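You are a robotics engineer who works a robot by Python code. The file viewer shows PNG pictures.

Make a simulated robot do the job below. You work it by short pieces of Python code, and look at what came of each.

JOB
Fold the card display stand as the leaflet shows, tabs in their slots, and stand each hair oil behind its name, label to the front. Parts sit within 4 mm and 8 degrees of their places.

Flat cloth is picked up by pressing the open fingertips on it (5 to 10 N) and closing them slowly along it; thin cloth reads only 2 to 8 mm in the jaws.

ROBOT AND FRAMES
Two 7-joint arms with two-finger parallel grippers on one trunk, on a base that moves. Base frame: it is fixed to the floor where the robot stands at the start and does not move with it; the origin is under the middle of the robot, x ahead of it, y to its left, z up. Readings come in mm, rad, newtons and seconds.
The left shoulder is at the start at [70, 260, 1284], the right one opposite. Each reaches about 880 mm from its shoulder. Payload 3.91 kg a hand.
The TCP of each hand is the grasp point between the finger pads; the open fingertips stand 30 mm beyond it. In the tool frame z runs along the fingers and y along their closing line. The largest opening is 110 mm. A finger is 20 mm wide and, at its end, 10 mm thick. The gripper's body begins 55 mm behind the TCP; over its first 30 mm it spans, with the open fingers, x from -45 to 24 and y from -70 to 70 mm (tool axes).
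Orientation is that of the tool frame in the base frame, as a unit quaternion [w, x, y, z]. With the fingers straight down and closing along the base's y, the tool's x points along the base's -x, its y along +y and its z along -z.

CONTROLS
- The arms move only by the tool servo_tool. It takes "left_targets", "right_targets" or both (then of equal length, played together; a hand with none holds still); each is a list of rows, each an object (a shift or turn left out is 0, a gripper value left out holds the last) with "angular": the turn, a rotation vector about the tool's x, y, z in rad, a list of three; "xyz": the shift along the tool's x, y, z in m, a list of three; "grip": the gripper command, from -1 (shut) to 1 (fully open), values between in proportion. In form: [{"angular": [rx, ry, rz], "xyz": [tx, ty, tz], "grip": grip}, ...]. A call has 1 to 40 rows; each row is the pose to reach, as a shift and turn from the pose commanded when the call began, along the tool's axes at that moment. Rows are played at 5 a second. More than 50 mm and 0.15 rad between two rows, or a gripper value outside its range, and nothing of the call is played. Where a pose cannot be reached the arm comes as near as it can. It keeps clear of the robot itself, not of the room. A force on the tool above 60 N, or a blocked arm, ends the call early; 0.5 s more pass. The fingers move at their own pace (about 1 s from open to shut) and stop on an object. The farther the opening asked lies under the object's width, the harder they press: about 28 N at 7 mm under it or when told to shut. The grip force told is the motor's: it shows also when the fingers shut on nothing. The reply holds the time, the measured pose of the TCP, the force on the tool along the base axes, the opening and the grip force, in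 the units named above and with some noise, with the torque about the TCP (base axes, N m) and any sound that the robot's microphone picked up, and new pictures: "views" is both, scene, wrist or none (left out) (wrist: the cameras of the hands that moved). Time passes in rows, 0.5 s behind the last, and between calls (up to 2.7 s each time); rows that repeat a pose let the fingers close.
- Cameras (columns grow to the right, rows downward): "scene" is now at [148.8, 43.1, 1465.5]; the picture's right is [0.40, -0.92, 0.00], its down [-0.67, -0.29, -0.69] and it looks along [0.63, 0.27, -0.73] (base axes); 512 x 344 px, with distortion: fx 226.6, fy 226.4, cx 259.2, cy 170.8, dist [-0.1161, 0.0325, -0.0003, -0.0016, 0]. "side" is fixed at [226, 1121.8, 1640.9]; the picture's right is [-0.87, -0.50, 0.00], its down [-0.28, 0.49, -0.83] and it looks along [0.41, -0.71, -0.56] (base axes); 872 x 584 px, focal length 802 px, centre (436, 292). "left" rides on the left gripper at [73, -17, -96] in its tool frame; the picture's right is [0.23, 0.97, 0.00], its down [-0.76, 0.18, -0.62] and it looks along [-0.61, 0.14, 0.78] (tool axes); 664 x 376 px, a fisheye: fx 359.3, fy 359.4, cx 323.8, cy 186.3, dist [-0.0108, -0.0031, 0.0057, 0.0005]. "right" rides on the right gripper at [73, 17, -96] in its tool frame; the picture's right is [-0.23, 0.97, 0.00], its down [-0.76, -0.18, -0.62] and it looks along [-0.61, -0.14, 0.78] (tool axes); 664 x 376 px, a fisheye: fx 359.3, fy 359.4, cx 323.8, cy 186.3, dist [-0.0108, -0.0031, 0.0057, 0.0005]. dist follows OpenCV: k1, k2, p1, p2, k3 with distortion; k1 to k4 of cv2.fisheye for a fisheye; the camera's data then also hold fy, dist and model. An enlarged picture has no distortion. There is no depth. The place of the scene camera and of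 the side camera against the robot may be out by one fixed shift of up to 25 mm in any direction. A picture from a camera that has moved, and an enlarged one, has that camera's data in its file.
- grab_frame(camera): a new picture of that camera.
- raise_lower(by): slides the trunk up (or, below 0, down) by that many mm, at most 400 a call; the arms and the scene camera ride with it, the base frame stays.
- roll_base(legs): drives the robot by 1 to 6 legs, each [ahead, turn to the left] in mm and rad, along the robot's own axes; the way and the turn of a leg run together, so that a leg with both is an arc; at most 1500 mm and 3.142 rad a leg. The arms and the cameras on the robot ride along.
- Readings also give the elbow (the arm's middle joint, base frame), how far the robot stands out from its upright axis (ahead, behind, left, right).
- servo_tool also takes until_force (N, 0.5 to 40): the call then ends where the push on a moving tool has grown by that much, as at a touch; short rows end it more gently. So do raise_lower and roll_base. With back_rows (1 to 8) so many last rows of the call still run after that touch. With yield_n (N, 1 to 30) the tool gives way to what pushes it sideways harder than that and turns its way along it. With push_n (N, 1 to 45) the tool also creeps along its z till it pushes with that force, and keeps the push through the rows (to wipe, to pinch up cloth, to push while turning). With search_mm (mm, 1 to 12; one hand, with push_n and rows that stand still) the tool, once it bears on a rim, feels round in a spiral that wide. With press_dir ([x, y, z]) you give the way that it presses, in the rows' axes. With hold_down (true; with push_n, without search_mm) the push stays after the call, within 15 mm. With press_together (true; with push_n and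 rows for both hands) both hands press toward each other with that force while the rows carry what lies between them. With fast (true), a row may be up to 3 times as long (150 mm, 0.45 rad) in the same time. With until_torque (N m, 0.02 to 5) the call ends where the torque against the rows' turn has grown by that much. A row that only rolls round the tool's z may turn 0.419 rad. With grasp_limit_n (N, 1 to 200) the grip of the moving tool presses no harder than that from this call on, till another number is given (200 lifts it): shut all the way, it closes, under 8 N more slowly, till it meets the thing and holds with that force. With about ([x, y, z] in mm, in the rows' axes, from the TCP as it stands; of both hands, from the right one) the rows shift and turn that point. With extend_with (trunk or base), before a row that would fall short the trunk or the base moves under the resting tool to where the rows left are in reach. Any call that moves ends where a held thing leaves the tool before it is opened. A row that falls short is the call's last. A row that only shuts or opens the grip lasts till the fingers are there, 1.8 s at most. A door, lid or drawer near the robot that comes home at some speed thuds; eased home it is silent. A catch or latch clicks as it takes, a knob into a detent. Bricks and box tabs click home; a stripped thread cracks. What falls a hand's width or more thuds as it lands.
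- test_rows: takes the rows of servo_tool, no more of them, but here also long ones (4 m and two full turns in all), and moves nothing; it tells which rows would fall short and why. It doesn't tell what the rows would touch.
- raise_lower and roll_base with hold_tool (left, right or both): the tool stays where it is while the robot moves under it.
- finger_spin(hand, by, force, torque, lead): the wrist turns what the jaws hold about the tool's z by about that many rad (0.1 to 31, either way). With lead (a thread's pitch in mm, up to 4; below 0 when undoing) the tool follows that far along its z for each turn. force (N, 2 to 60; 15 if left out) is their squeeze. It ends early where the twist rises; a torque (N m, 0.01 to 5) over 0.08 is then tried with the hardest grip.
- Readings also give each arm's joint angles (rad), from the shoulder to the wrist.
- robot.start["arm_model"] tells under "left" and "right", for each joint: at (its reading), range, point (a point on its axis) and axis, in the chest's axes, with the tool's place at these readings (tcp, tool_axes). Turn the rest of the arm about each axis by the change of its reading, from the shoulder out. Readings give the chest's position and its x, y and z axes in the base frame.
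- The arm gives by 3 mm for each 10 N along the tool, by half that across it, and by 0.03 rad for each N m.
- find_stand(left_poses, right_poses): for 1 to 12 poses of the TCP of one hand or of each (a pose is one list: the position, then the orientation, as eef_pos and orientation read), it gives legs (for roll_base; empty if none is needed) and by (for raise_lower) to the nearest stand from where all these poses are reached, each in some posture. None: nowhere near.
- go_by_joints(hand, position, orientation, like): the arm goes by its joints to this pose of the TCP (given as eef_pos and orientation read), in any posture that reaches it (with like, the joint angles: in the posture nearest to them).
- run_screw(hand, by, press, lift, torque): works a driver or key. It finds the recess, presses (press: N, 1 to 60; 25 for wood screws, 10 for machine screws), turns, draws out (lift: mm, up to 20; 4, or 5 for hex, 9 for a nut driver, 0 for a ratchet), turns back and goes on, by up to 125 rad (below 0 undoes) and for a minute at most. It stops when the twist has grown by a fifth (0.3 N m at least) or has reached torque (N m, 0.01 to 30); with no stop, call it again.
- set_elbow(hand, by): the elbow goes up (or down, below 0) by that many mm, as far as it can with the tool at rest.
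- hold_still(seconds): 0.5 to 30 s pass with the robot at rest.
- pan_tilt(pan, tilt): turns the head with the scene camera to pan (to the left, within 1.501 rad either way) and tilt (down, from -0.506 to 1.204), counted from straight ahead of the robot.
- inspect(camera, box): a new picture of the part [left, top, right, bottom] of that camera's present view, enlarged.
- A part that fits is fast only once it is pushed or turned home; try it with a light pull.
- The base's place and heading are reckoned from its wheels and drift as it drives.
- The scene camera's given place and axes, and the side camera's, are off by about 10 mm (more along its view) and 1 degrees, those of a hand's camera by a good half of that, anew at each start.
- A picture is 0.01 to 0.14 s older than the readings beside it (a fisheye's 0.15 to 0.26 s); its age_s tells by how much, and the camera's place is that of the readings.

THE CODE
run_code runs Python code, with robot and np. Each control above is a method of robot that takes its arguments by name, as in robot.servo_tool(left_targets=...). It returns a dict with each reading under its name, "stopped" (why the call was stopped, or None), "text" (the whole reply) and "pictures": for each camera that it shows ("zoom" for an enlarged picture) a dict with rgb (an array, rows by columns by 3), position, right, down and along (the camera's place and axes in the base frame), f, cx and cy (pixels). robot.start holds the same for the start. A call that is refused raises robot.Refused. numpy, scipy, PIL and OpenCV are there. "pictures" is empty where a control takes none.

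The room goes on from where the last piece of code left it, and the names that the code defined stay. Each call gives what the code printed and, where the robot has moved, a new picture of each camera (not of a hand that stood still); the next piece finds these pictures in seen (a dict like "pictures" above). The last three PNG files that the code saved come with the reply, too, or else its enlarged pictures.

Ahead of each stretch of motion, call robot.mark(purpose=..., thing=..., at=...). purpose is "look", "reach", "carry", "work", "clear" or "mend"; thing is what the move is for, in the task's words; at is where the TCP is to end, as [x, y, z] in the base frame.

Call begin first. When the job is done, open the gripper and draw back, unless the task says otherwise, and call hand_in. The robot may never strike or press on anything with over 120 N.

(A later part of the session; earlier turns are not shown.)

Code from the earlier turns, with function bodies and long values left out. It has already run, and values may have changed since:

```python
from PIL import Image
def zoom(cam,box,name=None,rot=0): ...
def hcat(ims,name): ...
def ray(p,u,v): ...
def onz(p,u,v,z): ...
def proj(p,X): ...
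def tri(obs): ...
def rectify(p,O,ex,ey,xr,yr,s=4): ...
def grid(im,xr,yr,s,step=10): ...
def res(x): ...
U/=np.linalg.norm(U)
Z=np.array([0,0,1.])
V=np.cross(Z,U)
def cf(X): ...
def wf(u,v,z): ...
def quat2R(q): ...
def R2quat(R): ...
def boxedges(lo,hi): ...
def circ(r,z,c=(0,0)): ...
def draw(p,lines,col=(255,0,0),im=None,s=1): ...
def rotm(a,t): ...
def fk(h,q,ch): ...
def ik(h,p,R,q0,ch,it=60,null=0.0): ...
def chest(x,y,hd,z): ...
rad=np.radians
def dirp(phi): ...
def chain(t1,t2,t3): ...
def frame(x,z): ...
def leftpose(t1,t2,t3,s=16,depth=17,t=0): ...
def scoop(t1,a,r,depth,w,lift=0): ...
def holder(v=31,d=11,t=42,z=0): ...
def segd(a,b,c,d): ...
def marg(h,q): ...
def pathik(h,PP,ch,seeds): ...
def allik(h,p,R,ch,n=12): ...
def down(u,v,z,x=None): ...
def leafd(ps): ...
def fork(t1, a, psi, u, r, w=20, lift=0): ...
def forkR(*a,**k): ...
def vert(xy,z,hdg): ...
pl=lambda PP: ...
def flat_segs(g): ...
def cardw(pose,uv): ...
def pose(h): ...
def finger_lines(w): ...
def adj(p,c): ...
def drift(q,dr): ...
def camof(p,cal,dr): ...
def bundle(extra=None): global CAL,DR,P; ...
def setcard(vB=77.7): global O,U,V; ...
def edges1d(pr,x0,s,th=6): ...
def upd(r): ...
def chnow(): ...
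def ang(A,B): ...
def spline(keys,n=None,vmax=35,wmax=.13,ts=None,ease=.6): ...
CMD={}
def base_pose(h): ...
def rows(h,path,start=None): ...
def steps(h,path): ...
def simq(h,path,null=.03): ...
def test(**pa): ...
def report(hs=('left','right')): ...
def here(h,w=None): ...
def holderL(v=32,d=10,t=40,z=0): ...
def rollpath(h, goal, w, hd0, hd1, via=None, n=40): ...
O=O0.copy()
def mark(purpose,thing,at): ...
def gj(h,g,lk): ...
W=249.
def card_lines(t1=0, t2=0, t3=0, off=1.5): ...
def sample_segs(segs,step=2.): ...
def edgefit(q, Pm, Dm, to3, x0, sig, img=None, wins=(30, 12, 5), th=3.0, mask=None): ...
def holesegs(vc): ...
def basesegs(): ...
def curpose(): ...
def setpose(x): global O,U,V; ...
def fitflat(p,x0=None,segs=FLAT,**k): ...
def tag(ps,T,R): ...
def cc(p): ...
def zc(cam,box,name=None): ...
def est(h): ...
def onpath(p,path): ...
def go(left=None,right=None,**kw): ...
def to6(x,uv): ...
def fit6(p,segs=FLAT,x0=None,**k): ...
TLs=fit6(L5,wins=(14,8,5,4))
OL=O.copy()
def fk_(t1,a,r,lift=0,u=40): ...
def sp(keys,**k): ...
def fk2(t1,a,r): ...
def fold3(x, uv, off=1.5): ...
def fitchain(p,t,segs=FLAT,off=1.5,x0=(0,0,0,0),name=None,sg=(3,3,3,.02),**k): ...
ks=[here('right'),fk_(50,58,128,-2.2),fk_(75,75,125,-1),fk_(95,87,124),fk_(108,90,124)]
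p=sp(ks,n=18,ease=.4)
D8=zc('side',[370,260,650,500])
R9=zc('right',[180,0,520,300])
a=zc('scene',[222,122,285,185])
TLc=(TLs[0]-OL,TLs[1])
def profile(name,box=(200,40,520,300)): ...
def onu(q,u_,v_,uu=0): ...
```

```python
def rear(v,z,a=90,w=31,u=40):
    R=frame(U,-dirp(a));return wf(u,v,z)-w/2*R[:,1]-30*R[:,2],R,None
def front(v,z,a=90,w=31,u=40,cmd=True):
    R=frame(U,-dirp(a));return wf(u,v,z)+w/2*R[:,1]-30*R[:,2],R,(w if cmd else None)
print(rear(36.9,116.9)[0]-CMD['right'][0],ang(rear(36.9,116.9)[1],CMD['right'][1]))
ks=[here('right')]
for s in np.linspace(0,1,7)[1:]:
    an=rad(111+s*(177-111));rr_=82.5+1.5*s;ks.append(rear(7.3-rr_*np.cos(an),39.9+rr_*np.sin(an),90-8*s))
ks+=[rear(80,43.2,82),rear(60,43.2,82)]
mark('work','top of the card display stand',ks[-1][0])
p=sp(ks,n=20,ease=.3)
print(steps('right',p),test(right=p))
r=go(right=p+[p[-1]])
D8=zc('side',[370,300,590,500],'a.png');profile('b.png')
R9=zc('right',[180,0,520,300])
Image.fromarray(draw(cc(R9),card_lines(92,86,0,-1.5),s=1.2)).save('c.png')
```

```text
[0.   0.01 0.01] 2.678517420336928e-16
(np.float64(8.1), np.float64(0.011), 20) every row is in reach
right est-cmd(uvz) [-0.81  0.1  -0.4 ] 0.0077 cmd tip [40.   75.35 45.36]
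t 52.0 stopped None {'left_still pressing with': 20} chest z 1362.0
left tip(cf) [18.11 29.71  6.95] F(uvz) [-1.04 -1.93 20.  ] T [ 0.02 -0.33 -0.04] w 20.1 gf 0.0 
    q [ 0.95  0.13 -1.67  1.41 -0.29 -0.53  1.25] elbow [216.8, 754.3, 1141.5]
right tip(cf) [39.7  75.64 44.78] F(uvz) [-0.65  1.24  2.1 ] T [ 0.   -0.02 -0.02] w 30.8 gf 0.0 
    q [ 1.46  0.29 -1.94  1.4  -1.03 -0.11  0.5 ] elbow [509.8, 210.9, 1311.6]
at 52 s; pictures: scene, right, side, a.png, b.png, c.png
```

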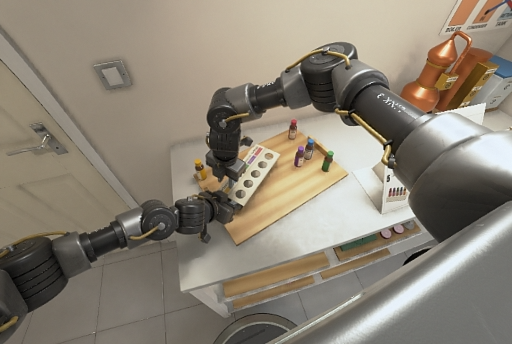

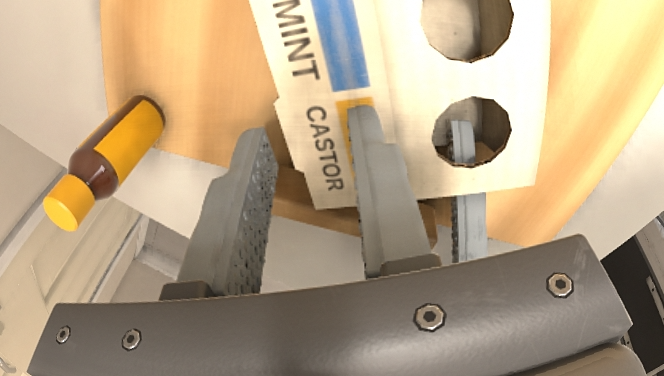

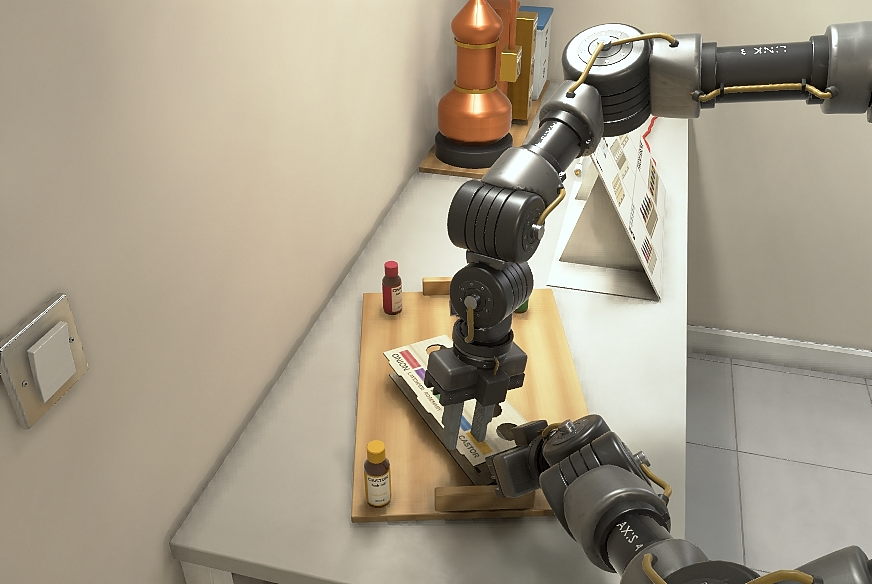

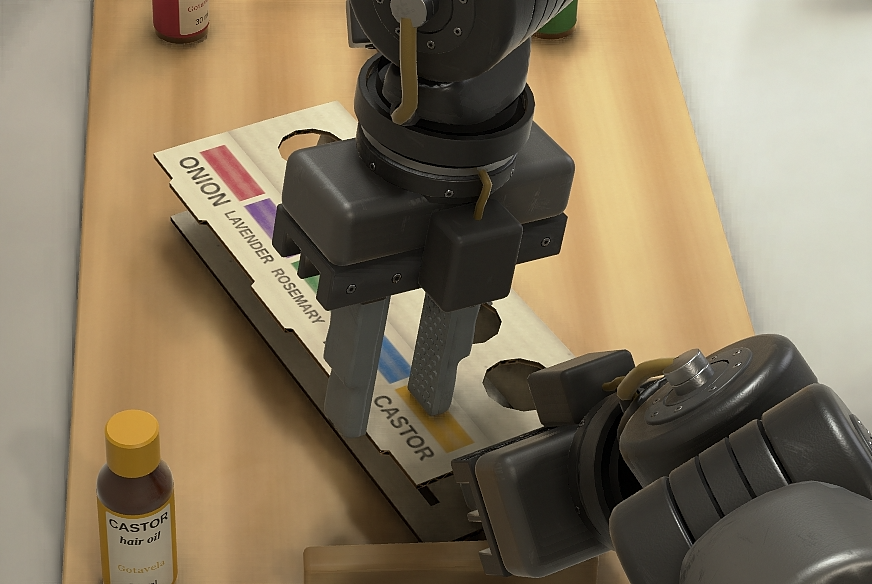

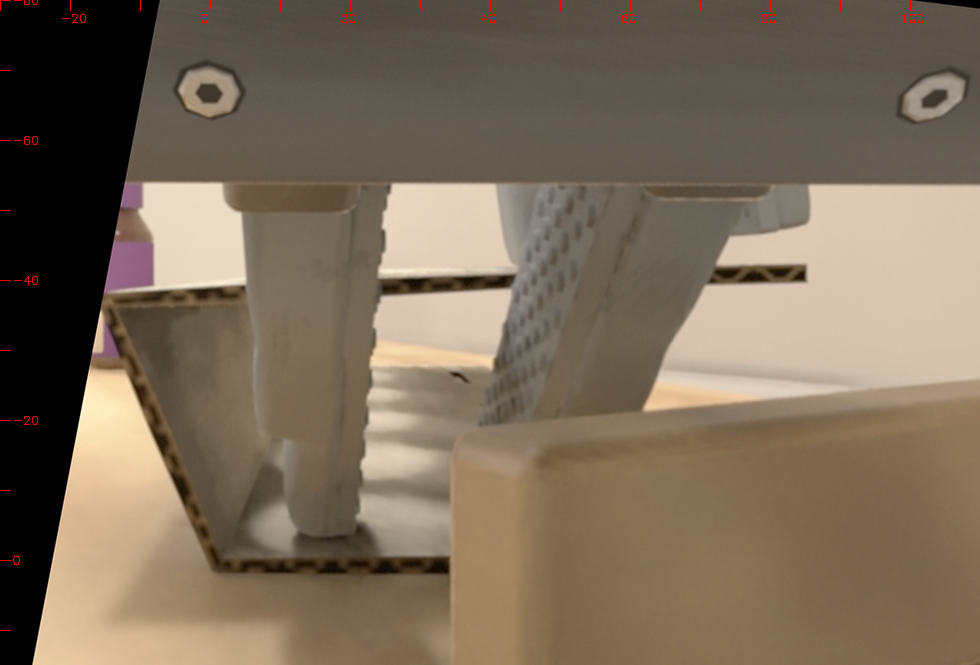

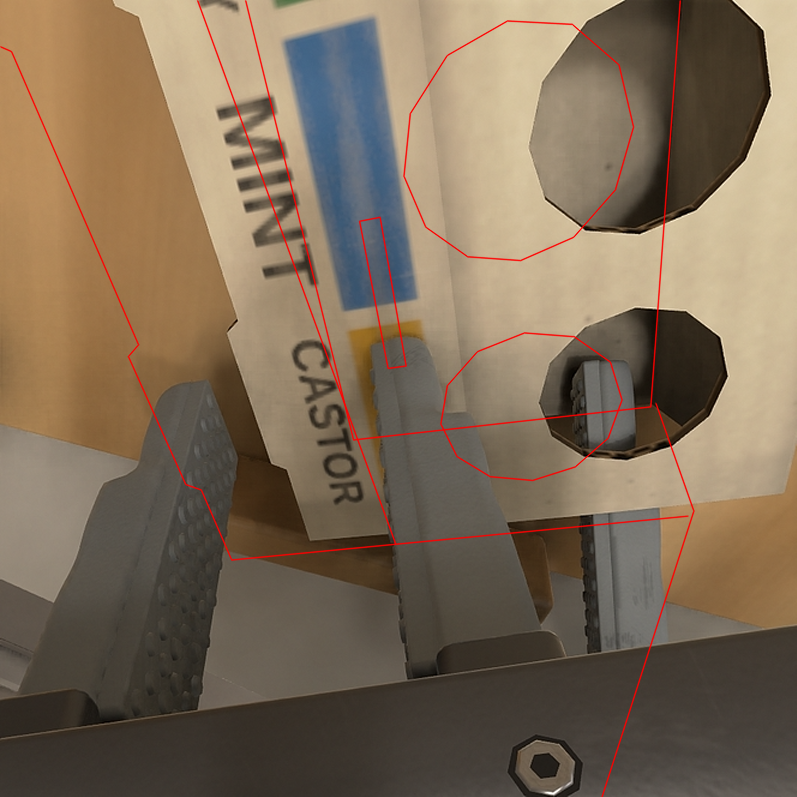

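```python
p1=sp([here('right'),rear(68,52,83),rear(66,63,85)],n=5,ease=.2)
g=front(86,60,90,106)
p2=spline([(*p1[-1][:2],31),g],n=7,ease=.4)
mark('reach','front wall of the card display stand',g[0])
r=go(right=p1+p2)
profile('b.png')
R9=zc('right',[120,0,520,300])
Image.fromarray(draw(cc(R9),card_lines(83,92,0,-1.5),s=1.2)).save('c.png')
```

```text
right est-cmd(uvz) [-0.69 -0.74 -0.48] 0.0044 cmd tip [40. 33. 60.]
t 54.8 stopped None {'left_still pressing with': 20} chest z 1361.7
left tip(cf) [18.55 31.73  7.71] F(uvz) [-0.35  0.37 20.1 ] T [ 0.   -0.31 -0.02] w 20.1 gf 0.1 
    q [ 0.95  0.13 -1.67  1.4  -0.3  -0.53  1.25] elbow [215.4, 755.3, 1139.8]
right tip(cf) [39.34 31.96 59.97] F(uvz) [-0.51  0.63 -0.7 ] T [ 0.01 -0.03 -0.01] w 105.5 gf 0.1 
    q [ 1.5   0.29 -1.97  1.47 -1.15 -0.03  0.56] elbow [513.4, 209.5, 1326.5]
at 55 s; pictures: scene, right, side, b.png, c.png
```

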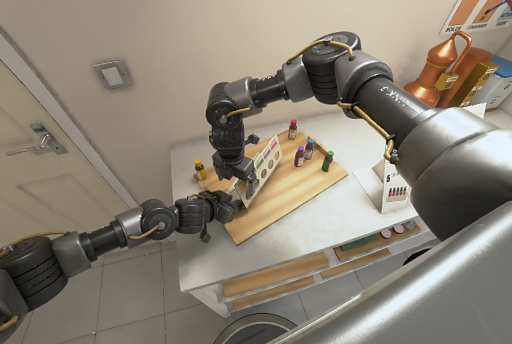

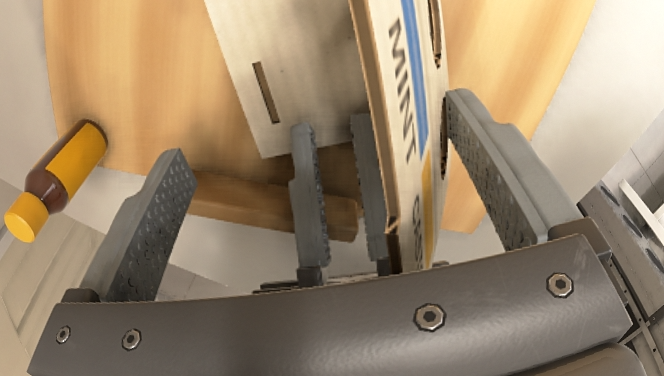

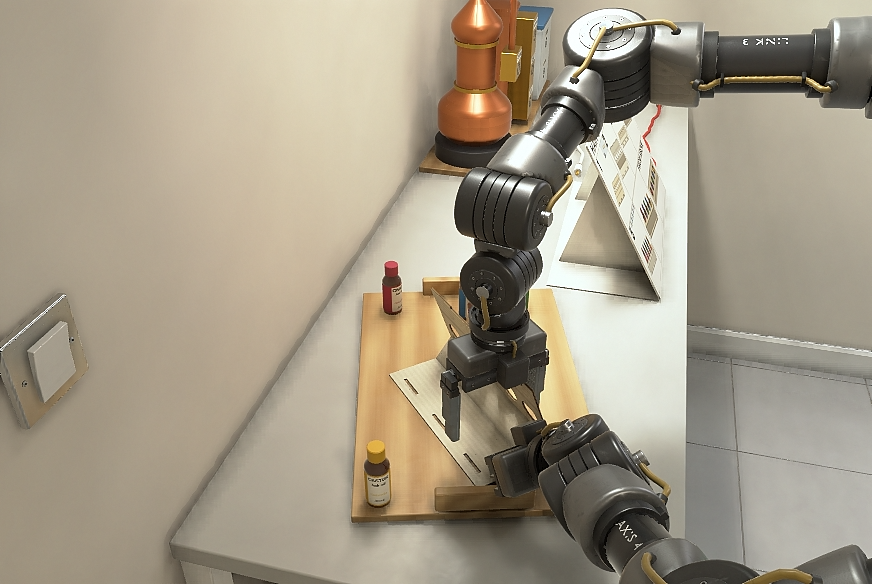

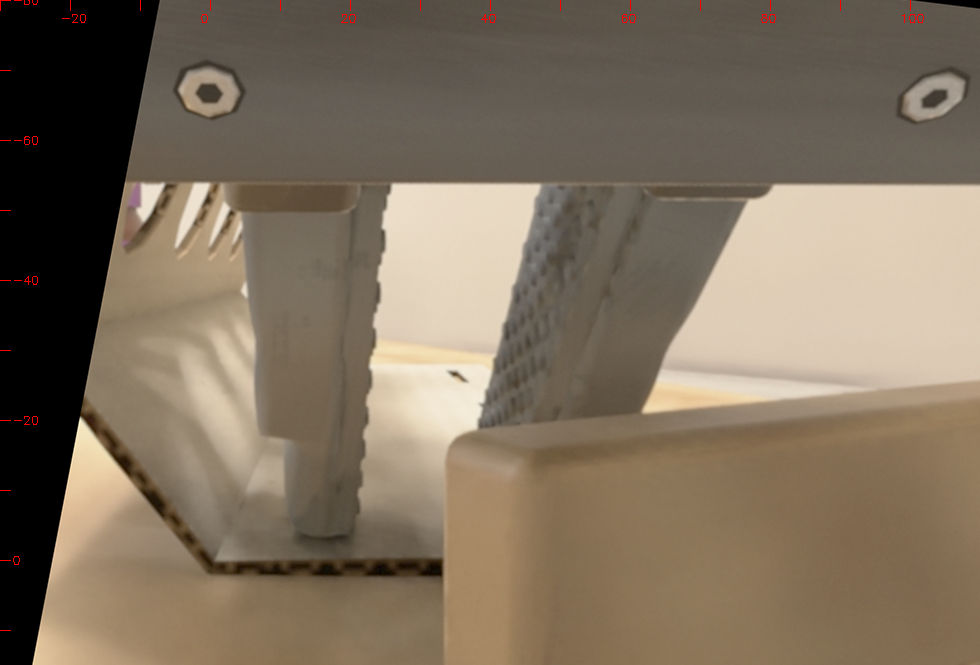

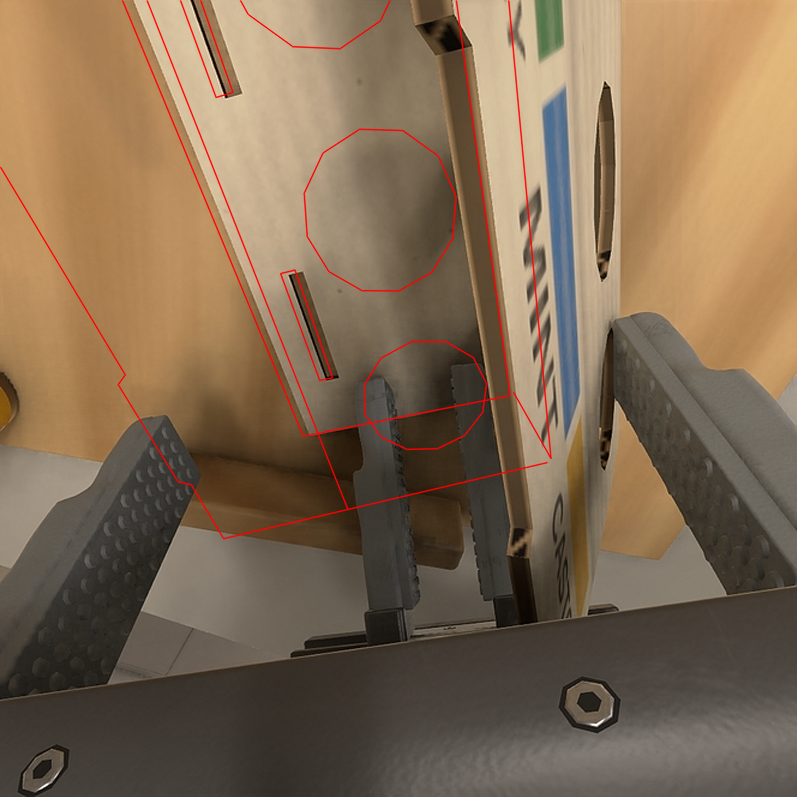

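```python
D8=zc('side',[370,270,610,490]);S5=zc('scene',[215,125,305,215])
for p,nm in ((D8,'a.png'),(S5,'b.png'),(R9,'c.png')):
    Image.fromarray(draw(cc(p),card_lines(50,62,0,-1.3),s=1.2 if p is not S5 else 2)).save(nm)
```

```text
at 55 s; pictures: a.png, b.png, c.png
```

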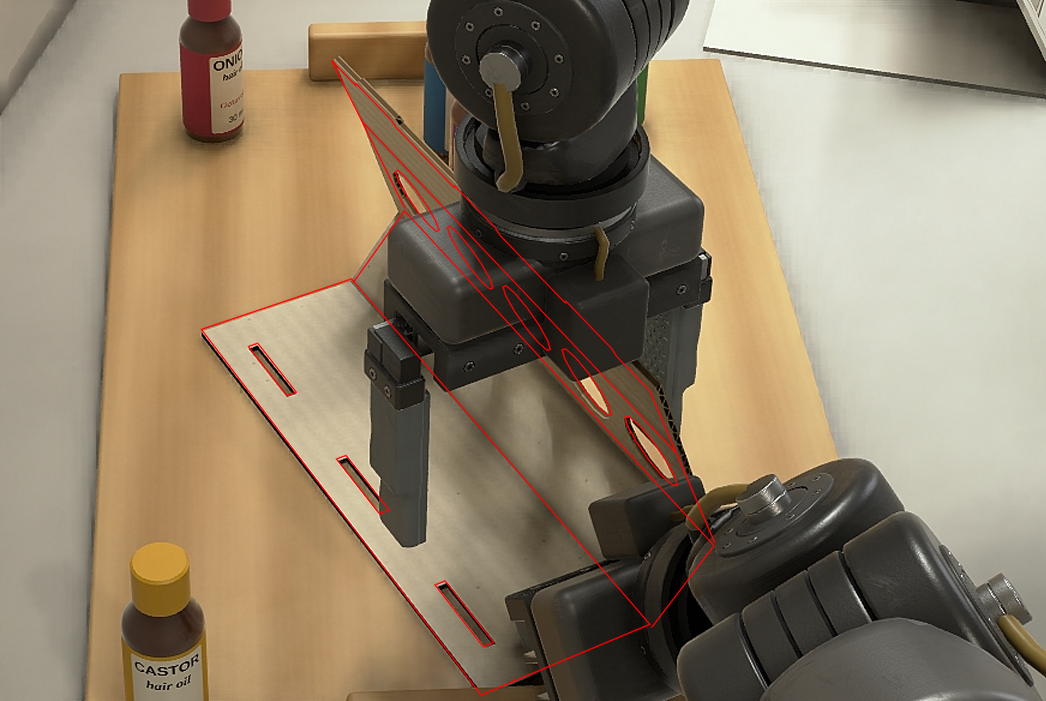

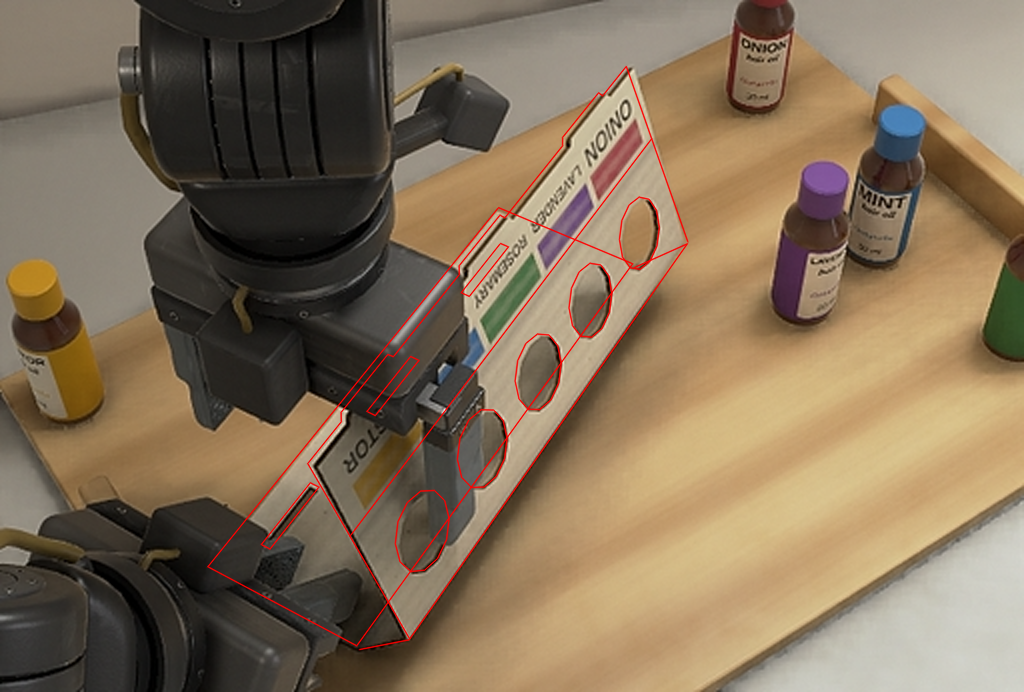

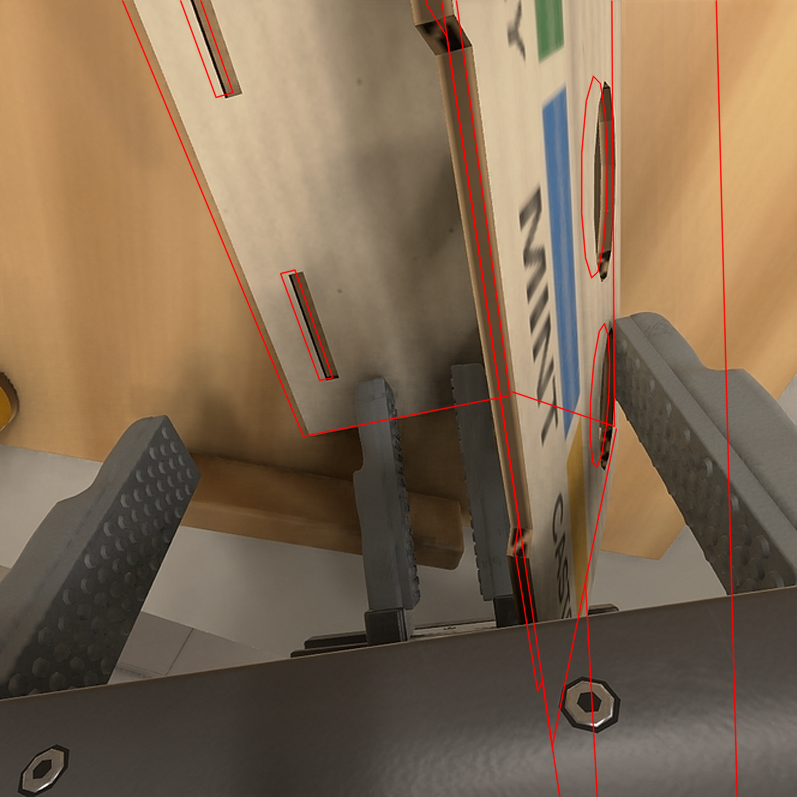

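```python
g=front(30,140,90,106,u=55)
mark('mend','front wall of the card display stand',g[0])
p=sp([here('right'),front(76,80,90,106,u=50),front(62,130,90,106,u=55),g],n=10,ease=.4)
print(steps('right',p),test(right=p))
r=go(right=p)
S5=zc('scene',[215,125,305,215]);profile('b.png')
Image.fromarray(draw(cc(S5),card_lines(50,62,0,-1.3),s=2)).save('a.png')
```

```text
(np.float64(14.9), np.float64(0.0), 10) every row is in reach
right est-cmd(uvz) [-1.63 -0.68 -1.17] 0.0066 cmd tip [ 55. -23. 140.]
t 57.1 stopped None {'left_still pressing with': 20} chest z 1362.4
left tip(cf) [18.73 31.84  7.71] F(uvz) [ 0.73  0.33 19.3 ] T [ 0.01 -0.31 -0.05] w 20.1 gf 0.1 
    q [ 0.95  0.12 -1.67  1.4  -0.29 -0.53  1.25] elbow [215.4, 755.3, 1139.8]
right tip(cf) [ 53.86 -23.43 139.27] F(uvz) [0.64 0.87 0.3 ] T [ 0.01 -0.   -0.01] w 105.5 gf 0.0 
    q [ 1.69  0.46 -1.98  1.8  -1.2   0.02  0.71] elbow [520.6, 146.7, 1395.2]
at 57 s; pictures: scene, right, side, b.png, a.png
```

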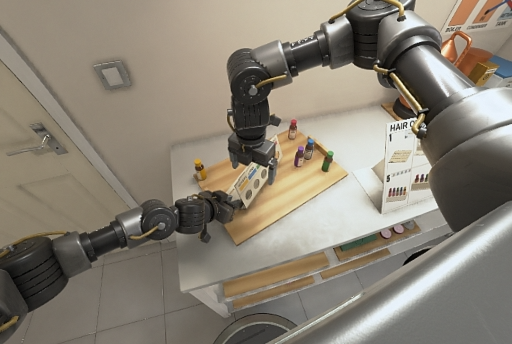

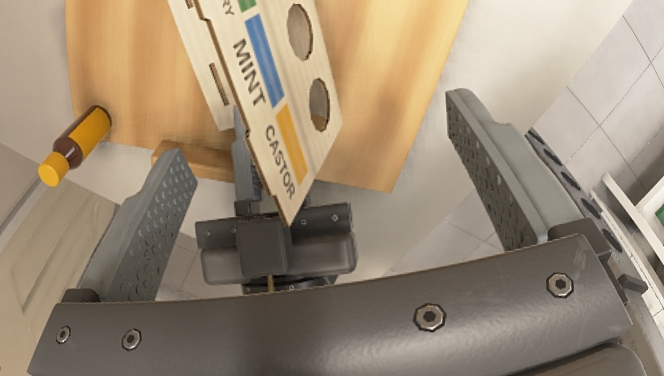

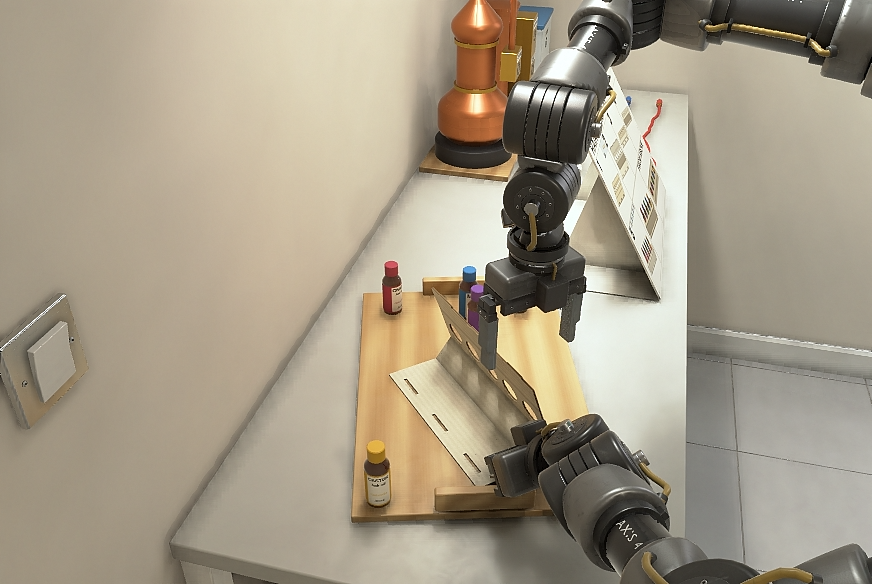

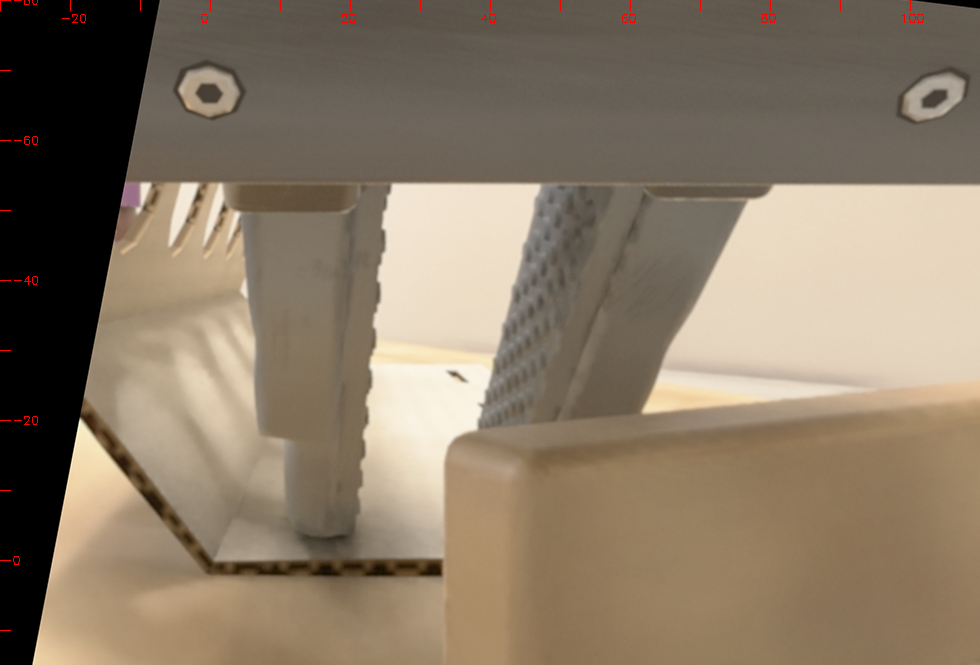

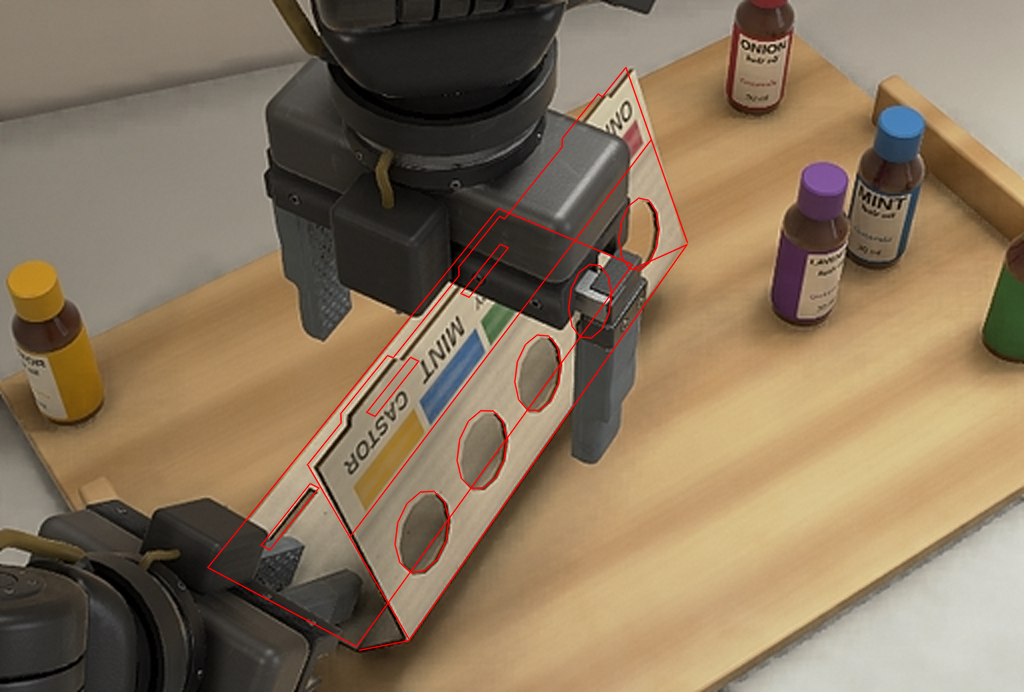

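```python
R10=zc('right',[150,0,400,240])
TOPSEG=holesegs(-72.9)+[((0,-143.7),(0,-104)),((0,-103),(0,-43))]
x=fitchain(R10,(50,61,0),segs=basesegs()+TOPSEG,off=lambda uv:np.where(uv[...,1]>=0,1.5,-1.3),wins=(14,7,4))
UR=55
def pushpose(t1,t2,t3,s=31,w=95):
    h3=chain(t1,t2,t3)[2];ph=t1+t2+t3;c=cf(h3+s*dirp(ph)-(1.3+3)*dirp(ph+90))   # centre of the rounded outer edge
    return front(c[1]-7-.8,c[2]-3,90,w,u=UR)
ks=[here('right'),front(-4,139,90,101,u=UR),front(-12,126,90,97,u=UR),front(-8,116,90,95,u=UR)]
for s in np.linspace(0,1,7)[1:]: ks.append(pushpose(50+42*s,61+27*s,7*s))
print([cf(k[0]+k[1]@[0,-k[2]/2,30]) for k in ks])
ks.append(front(85,33,90,95,u=UR))
mark('work','top of the card display stand',ks[-1][0])
p=spline(ks,n=24,ease=.3)
print(steps('right',p),test(right=p))
r=go(right=p)
profile('b.png')
R9=zc('right',[120,0,520,300])
Image.fromarray(draw(cc(R9),card_lines(90,90,20,-1.3),s=1.2)).save('c.png')
```

```text
right d [ 0.77 -2.67 -0.63] yaw -0.09 angles [51.12 57.23  0.58] (272, 271, 0.13)
[array([ 55.  ,  29.75, 140.  ]), array([ 55.,  -4., 139.]), array([ 55., -12., 126.]), array([ 55.,  -8., 116.]), array([ 55.  ,  16.08, 110.95]), array([ 55.  ,  36.1 , 102.15]), array([55.  , 53.73, 89.81]), array([55.  , 68.34, 74.52]), array([55.  , 79.42, 56.98]), array([55.  , 86.66, 37.96])]
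(np.float64(10.0), np.float64(0.0), 24) every row is in reach
right est-cmd(uvz) [-0.06  0.48  2.18] 0.0084 cmd tip [55.  37.5 33. ]
t 62.3 stopped None {'left_still pressing with': 20} chest z 1362.9
left tip(cf) [18.23 31.85  7.71] F(uvz) [-1.02  0.31 18.6 ] T [-0.08 -0.39  0.01] w 20.1 gf 0.2 
    q [ 0.95  0.13 -1.67  1.4  -0.29 -0.52  1.25] elbow [215.9, 754.9, 1139.1]
right tip(cf) [54.91 38.92 34.87] F(uvz) [-0.24 -0.38  4.4 ] T [ 0.22 -0.03  0.01] w 94.6 gf 0.2 
    q [ 1.49  0.27 -2.05  1.38 -1.06  0.01  0.51] elbow [510.3, 213.3, 1316.1]
at 62 s; pictures: scene, right, side, b.png, c.png
```

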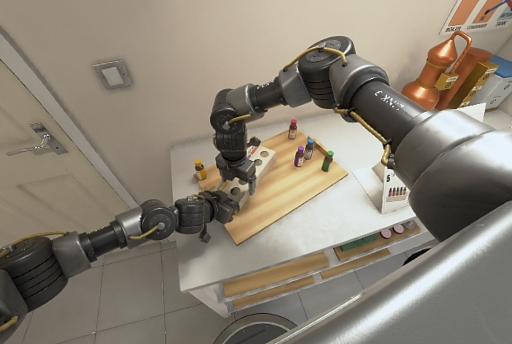

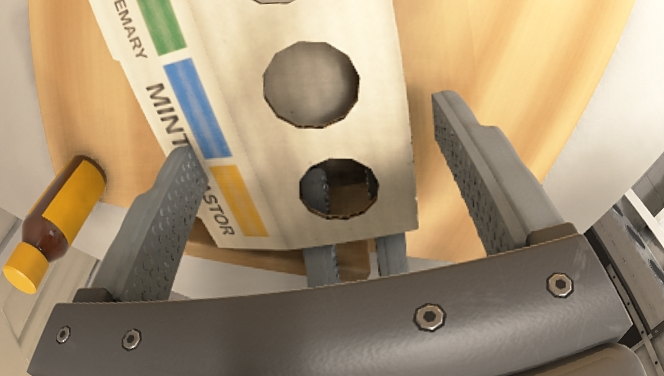

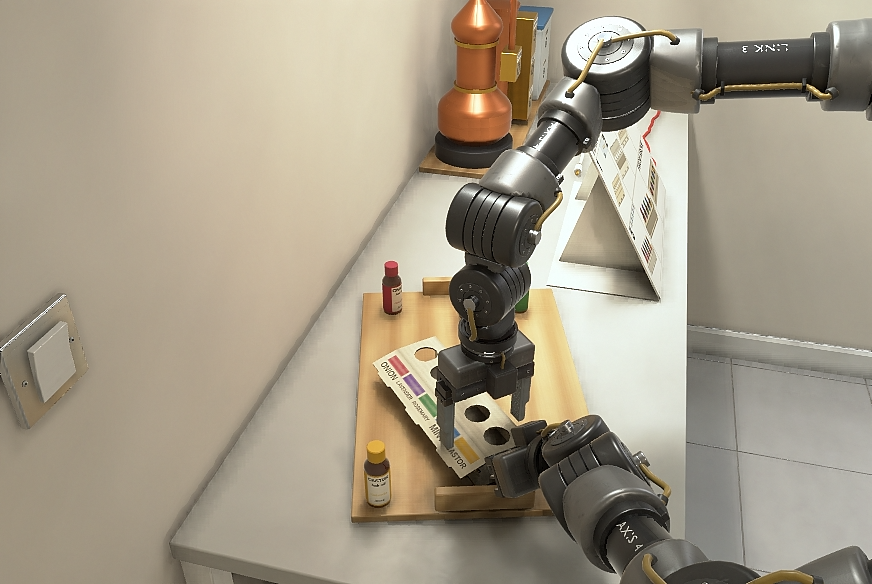

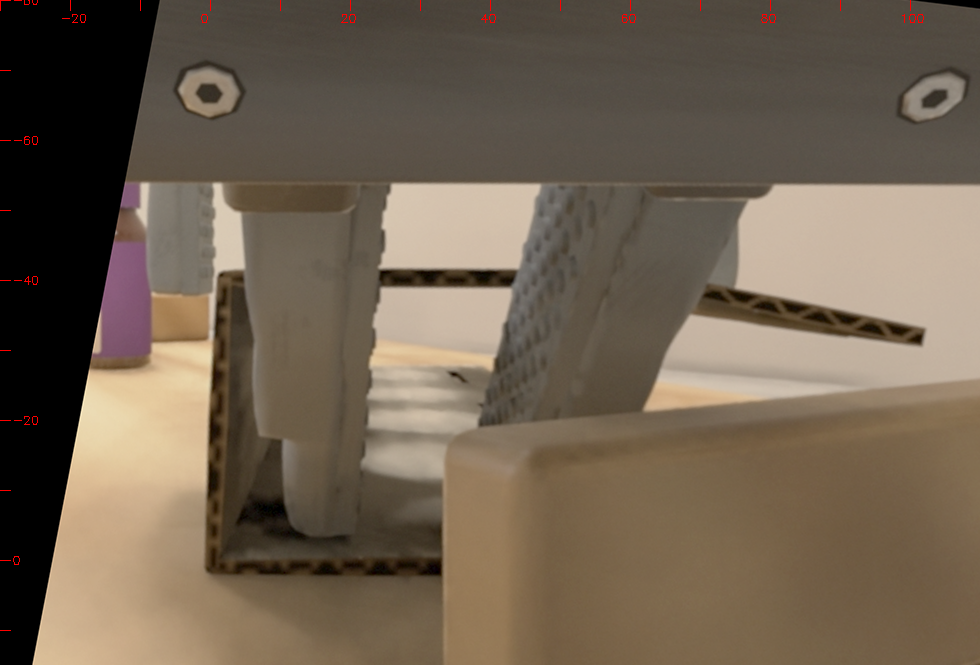

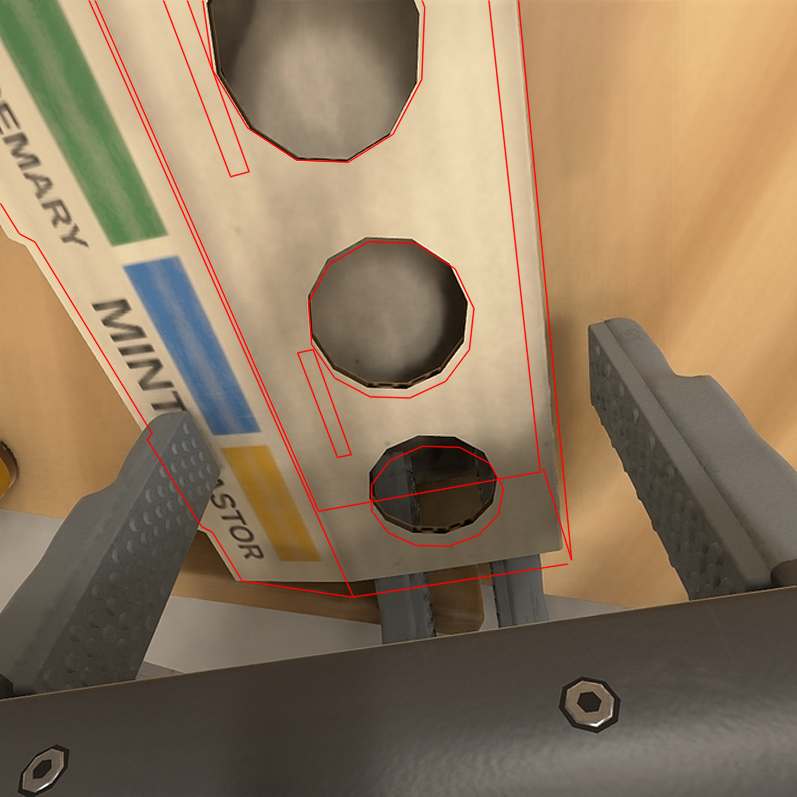

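```python
ks=[here('right',94.6),front(84,25,90,89,u=UR),front(80,19,90,83,u=UR),front(73,17.5,90,76,u=UR),front(67,17.5,90,70,u=UR)]
mark('work','front wall of the card display stand',ks[-1][0])
p=spline(ks,n=14,ease=.2)
r=go(right=p+[p[-1]])
profile('b.png')
R9=zc('right',[120,0,520,300])
Image.fromarray(draw(cc(R9),card_lines(90,88,80,-1.3),s=1.2)).save('c.png')
D8=zc('side',[375,350,525,495],'a.png')
```

```text
right est-cmd(uvz) [-0.45  2.07  1.03] 0.0128 cmd tip [55.  32.  17.5]
t 66.2 stopped None {'left_still pressing with': 20} chest z 1362.3
left tip(cf) [16.89 30.26  7.7 ] F(uvz) [-2.21 -1.37 19.8 ] T [-0.01 -0.32  0.08] w 20.3 gf 0.0 
    q [ 0.95  0.13 -1.67  1.41 -0.29 -0.53  1.25] elbow [215.9, 754.9, 1139.1]
right tip(cf) [54.42 34.75 18.57] F(uvz) [-0.24  4.2   2.4 ] T [ 0.33 -0.07 -0.01] w 73.8 gf 16.1 
    q [ 1.46  0.27 -2.05  1.36 -1.04 -0.01  0.5 ] elbow [510.2, 214.7, 1304.2]
at 66 s; pictures: scene, right, side, b.png, c.png, a.png
```

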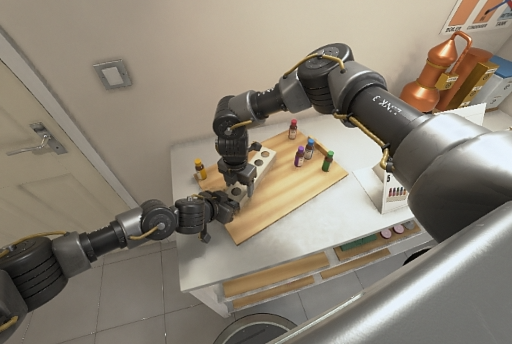

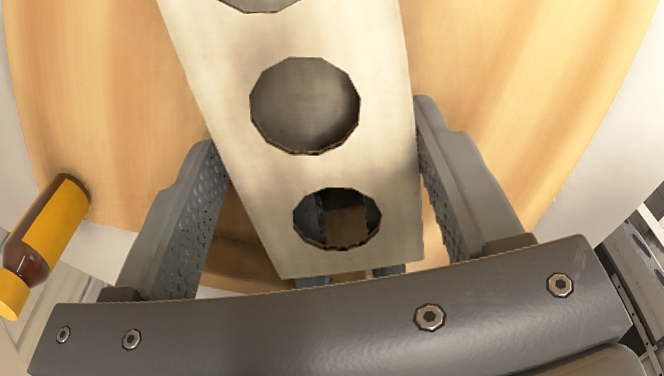

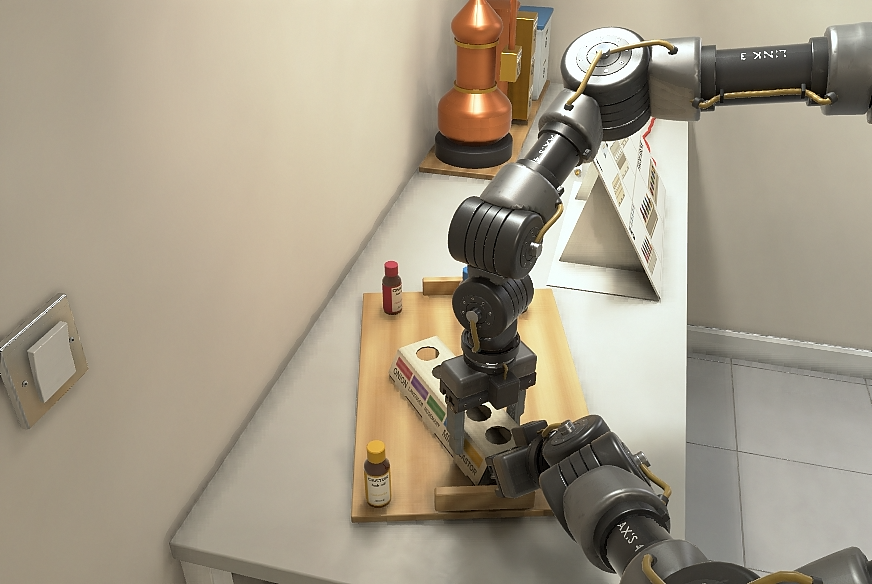

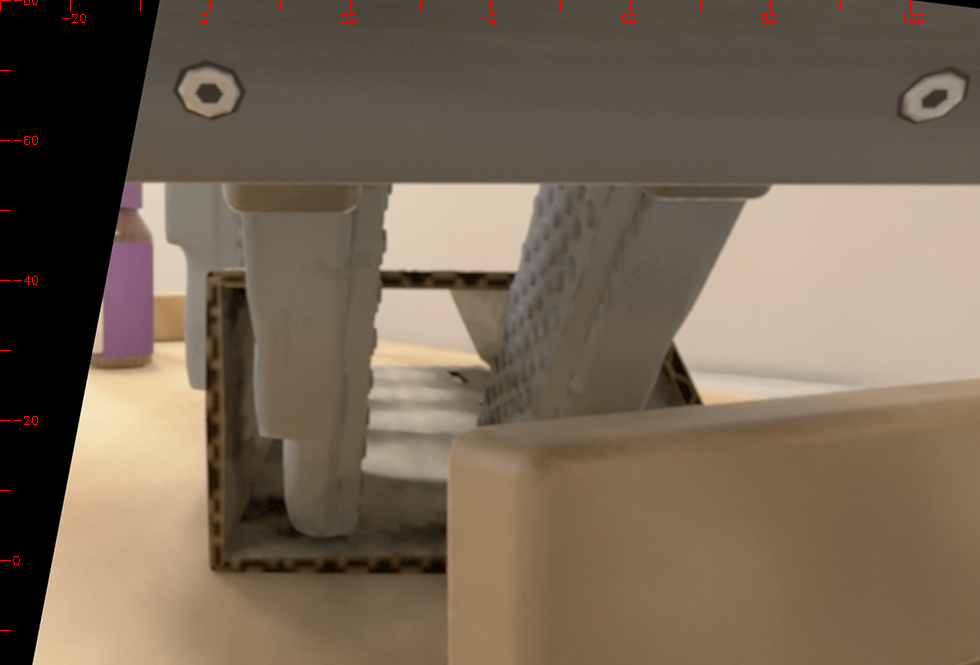

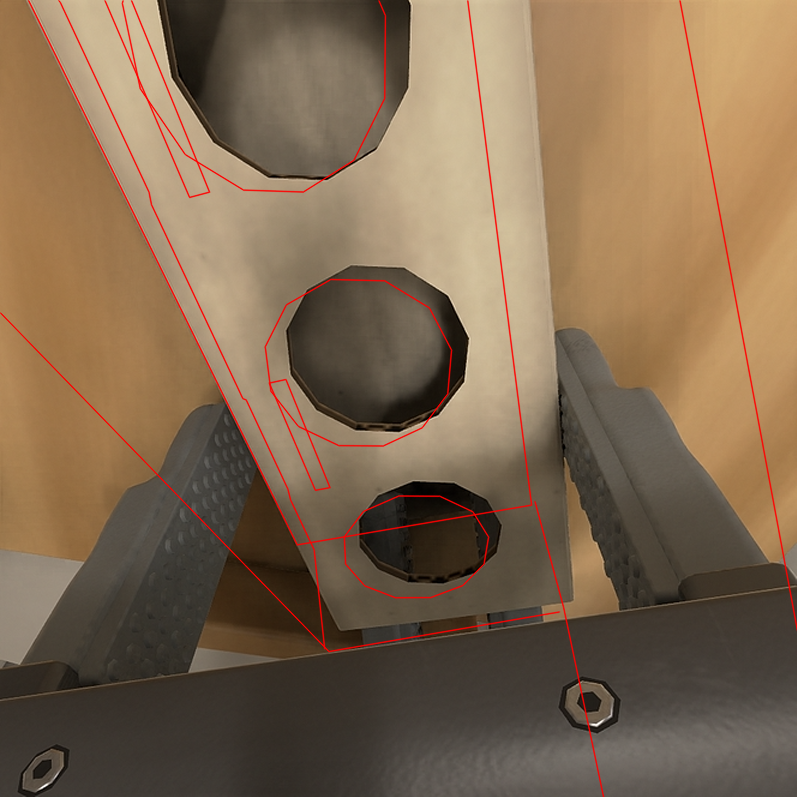

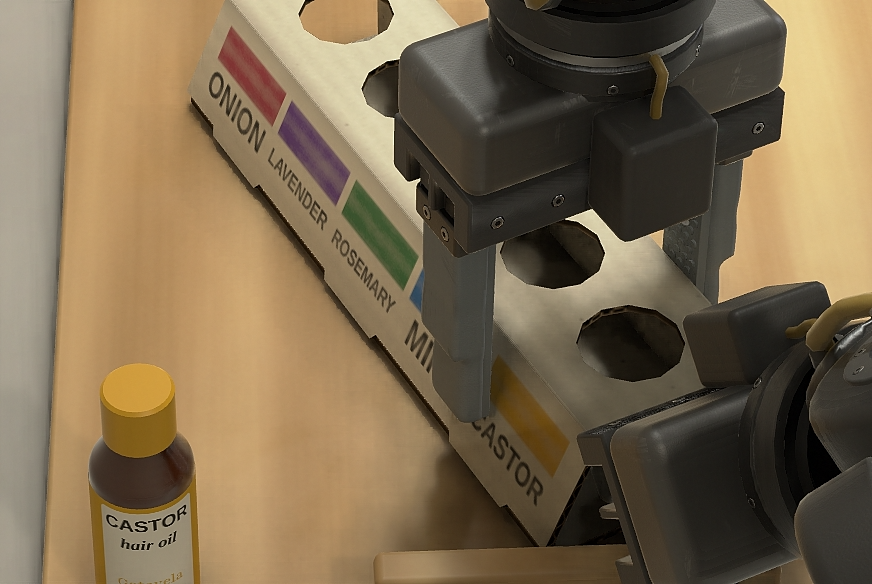

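```python
Dz=zc('side',[385,365,445,425],'a.png')
def about(T,R,c,deg):
    Q=rotm(U,rad(deg));return c+Q@(T-c),Q@R
T,R=CMD['right'];c=T+R@[0,35,30]
p=[(*about(T,R,c,d),None) for d in (.8,1.8,2.8,3.8,4.5,4.5)]
mark('work','tabs of the card display stand',p[-1][0])
r=go(right=p)
profile('b.png')
D8=zc('side',[375,350,525,495],'c.png')
```

```text
right est-cmd(uvz) [-0.09 -0.12 -1.34] 0.0022 cmd tip [55.   31.89 20.25]
t 67.5 stopped None {'left_still pressing with': 20} chest z 1361.1
left tip(cf) [18.41 30.15  6.54] F(uvz) [ 0.35  0.57 19.1 ] T [-0.   -0.26  0.02] w 20.5 gf 0.0 
    q [ 0.95  0.13 -1.67  1.4  -0.3  -0.53  1.25] elbow [214.9, 756.1, 1139.0]
right tip(cf) [55.45 31.68 19.25] F(uvz) [-2.53 -0.85  0.1 ] T [ 0.01  0.01 -0.03] w 70.5 gf 4.3 
    q [ 1.45  0.33 -2.04  1.45 -0.99 -0.09  0.51] elbow [516.1, 192.3, 1303.5]
at 68 s; pictures: scene, right, side, a.png, b.png, c.png
```

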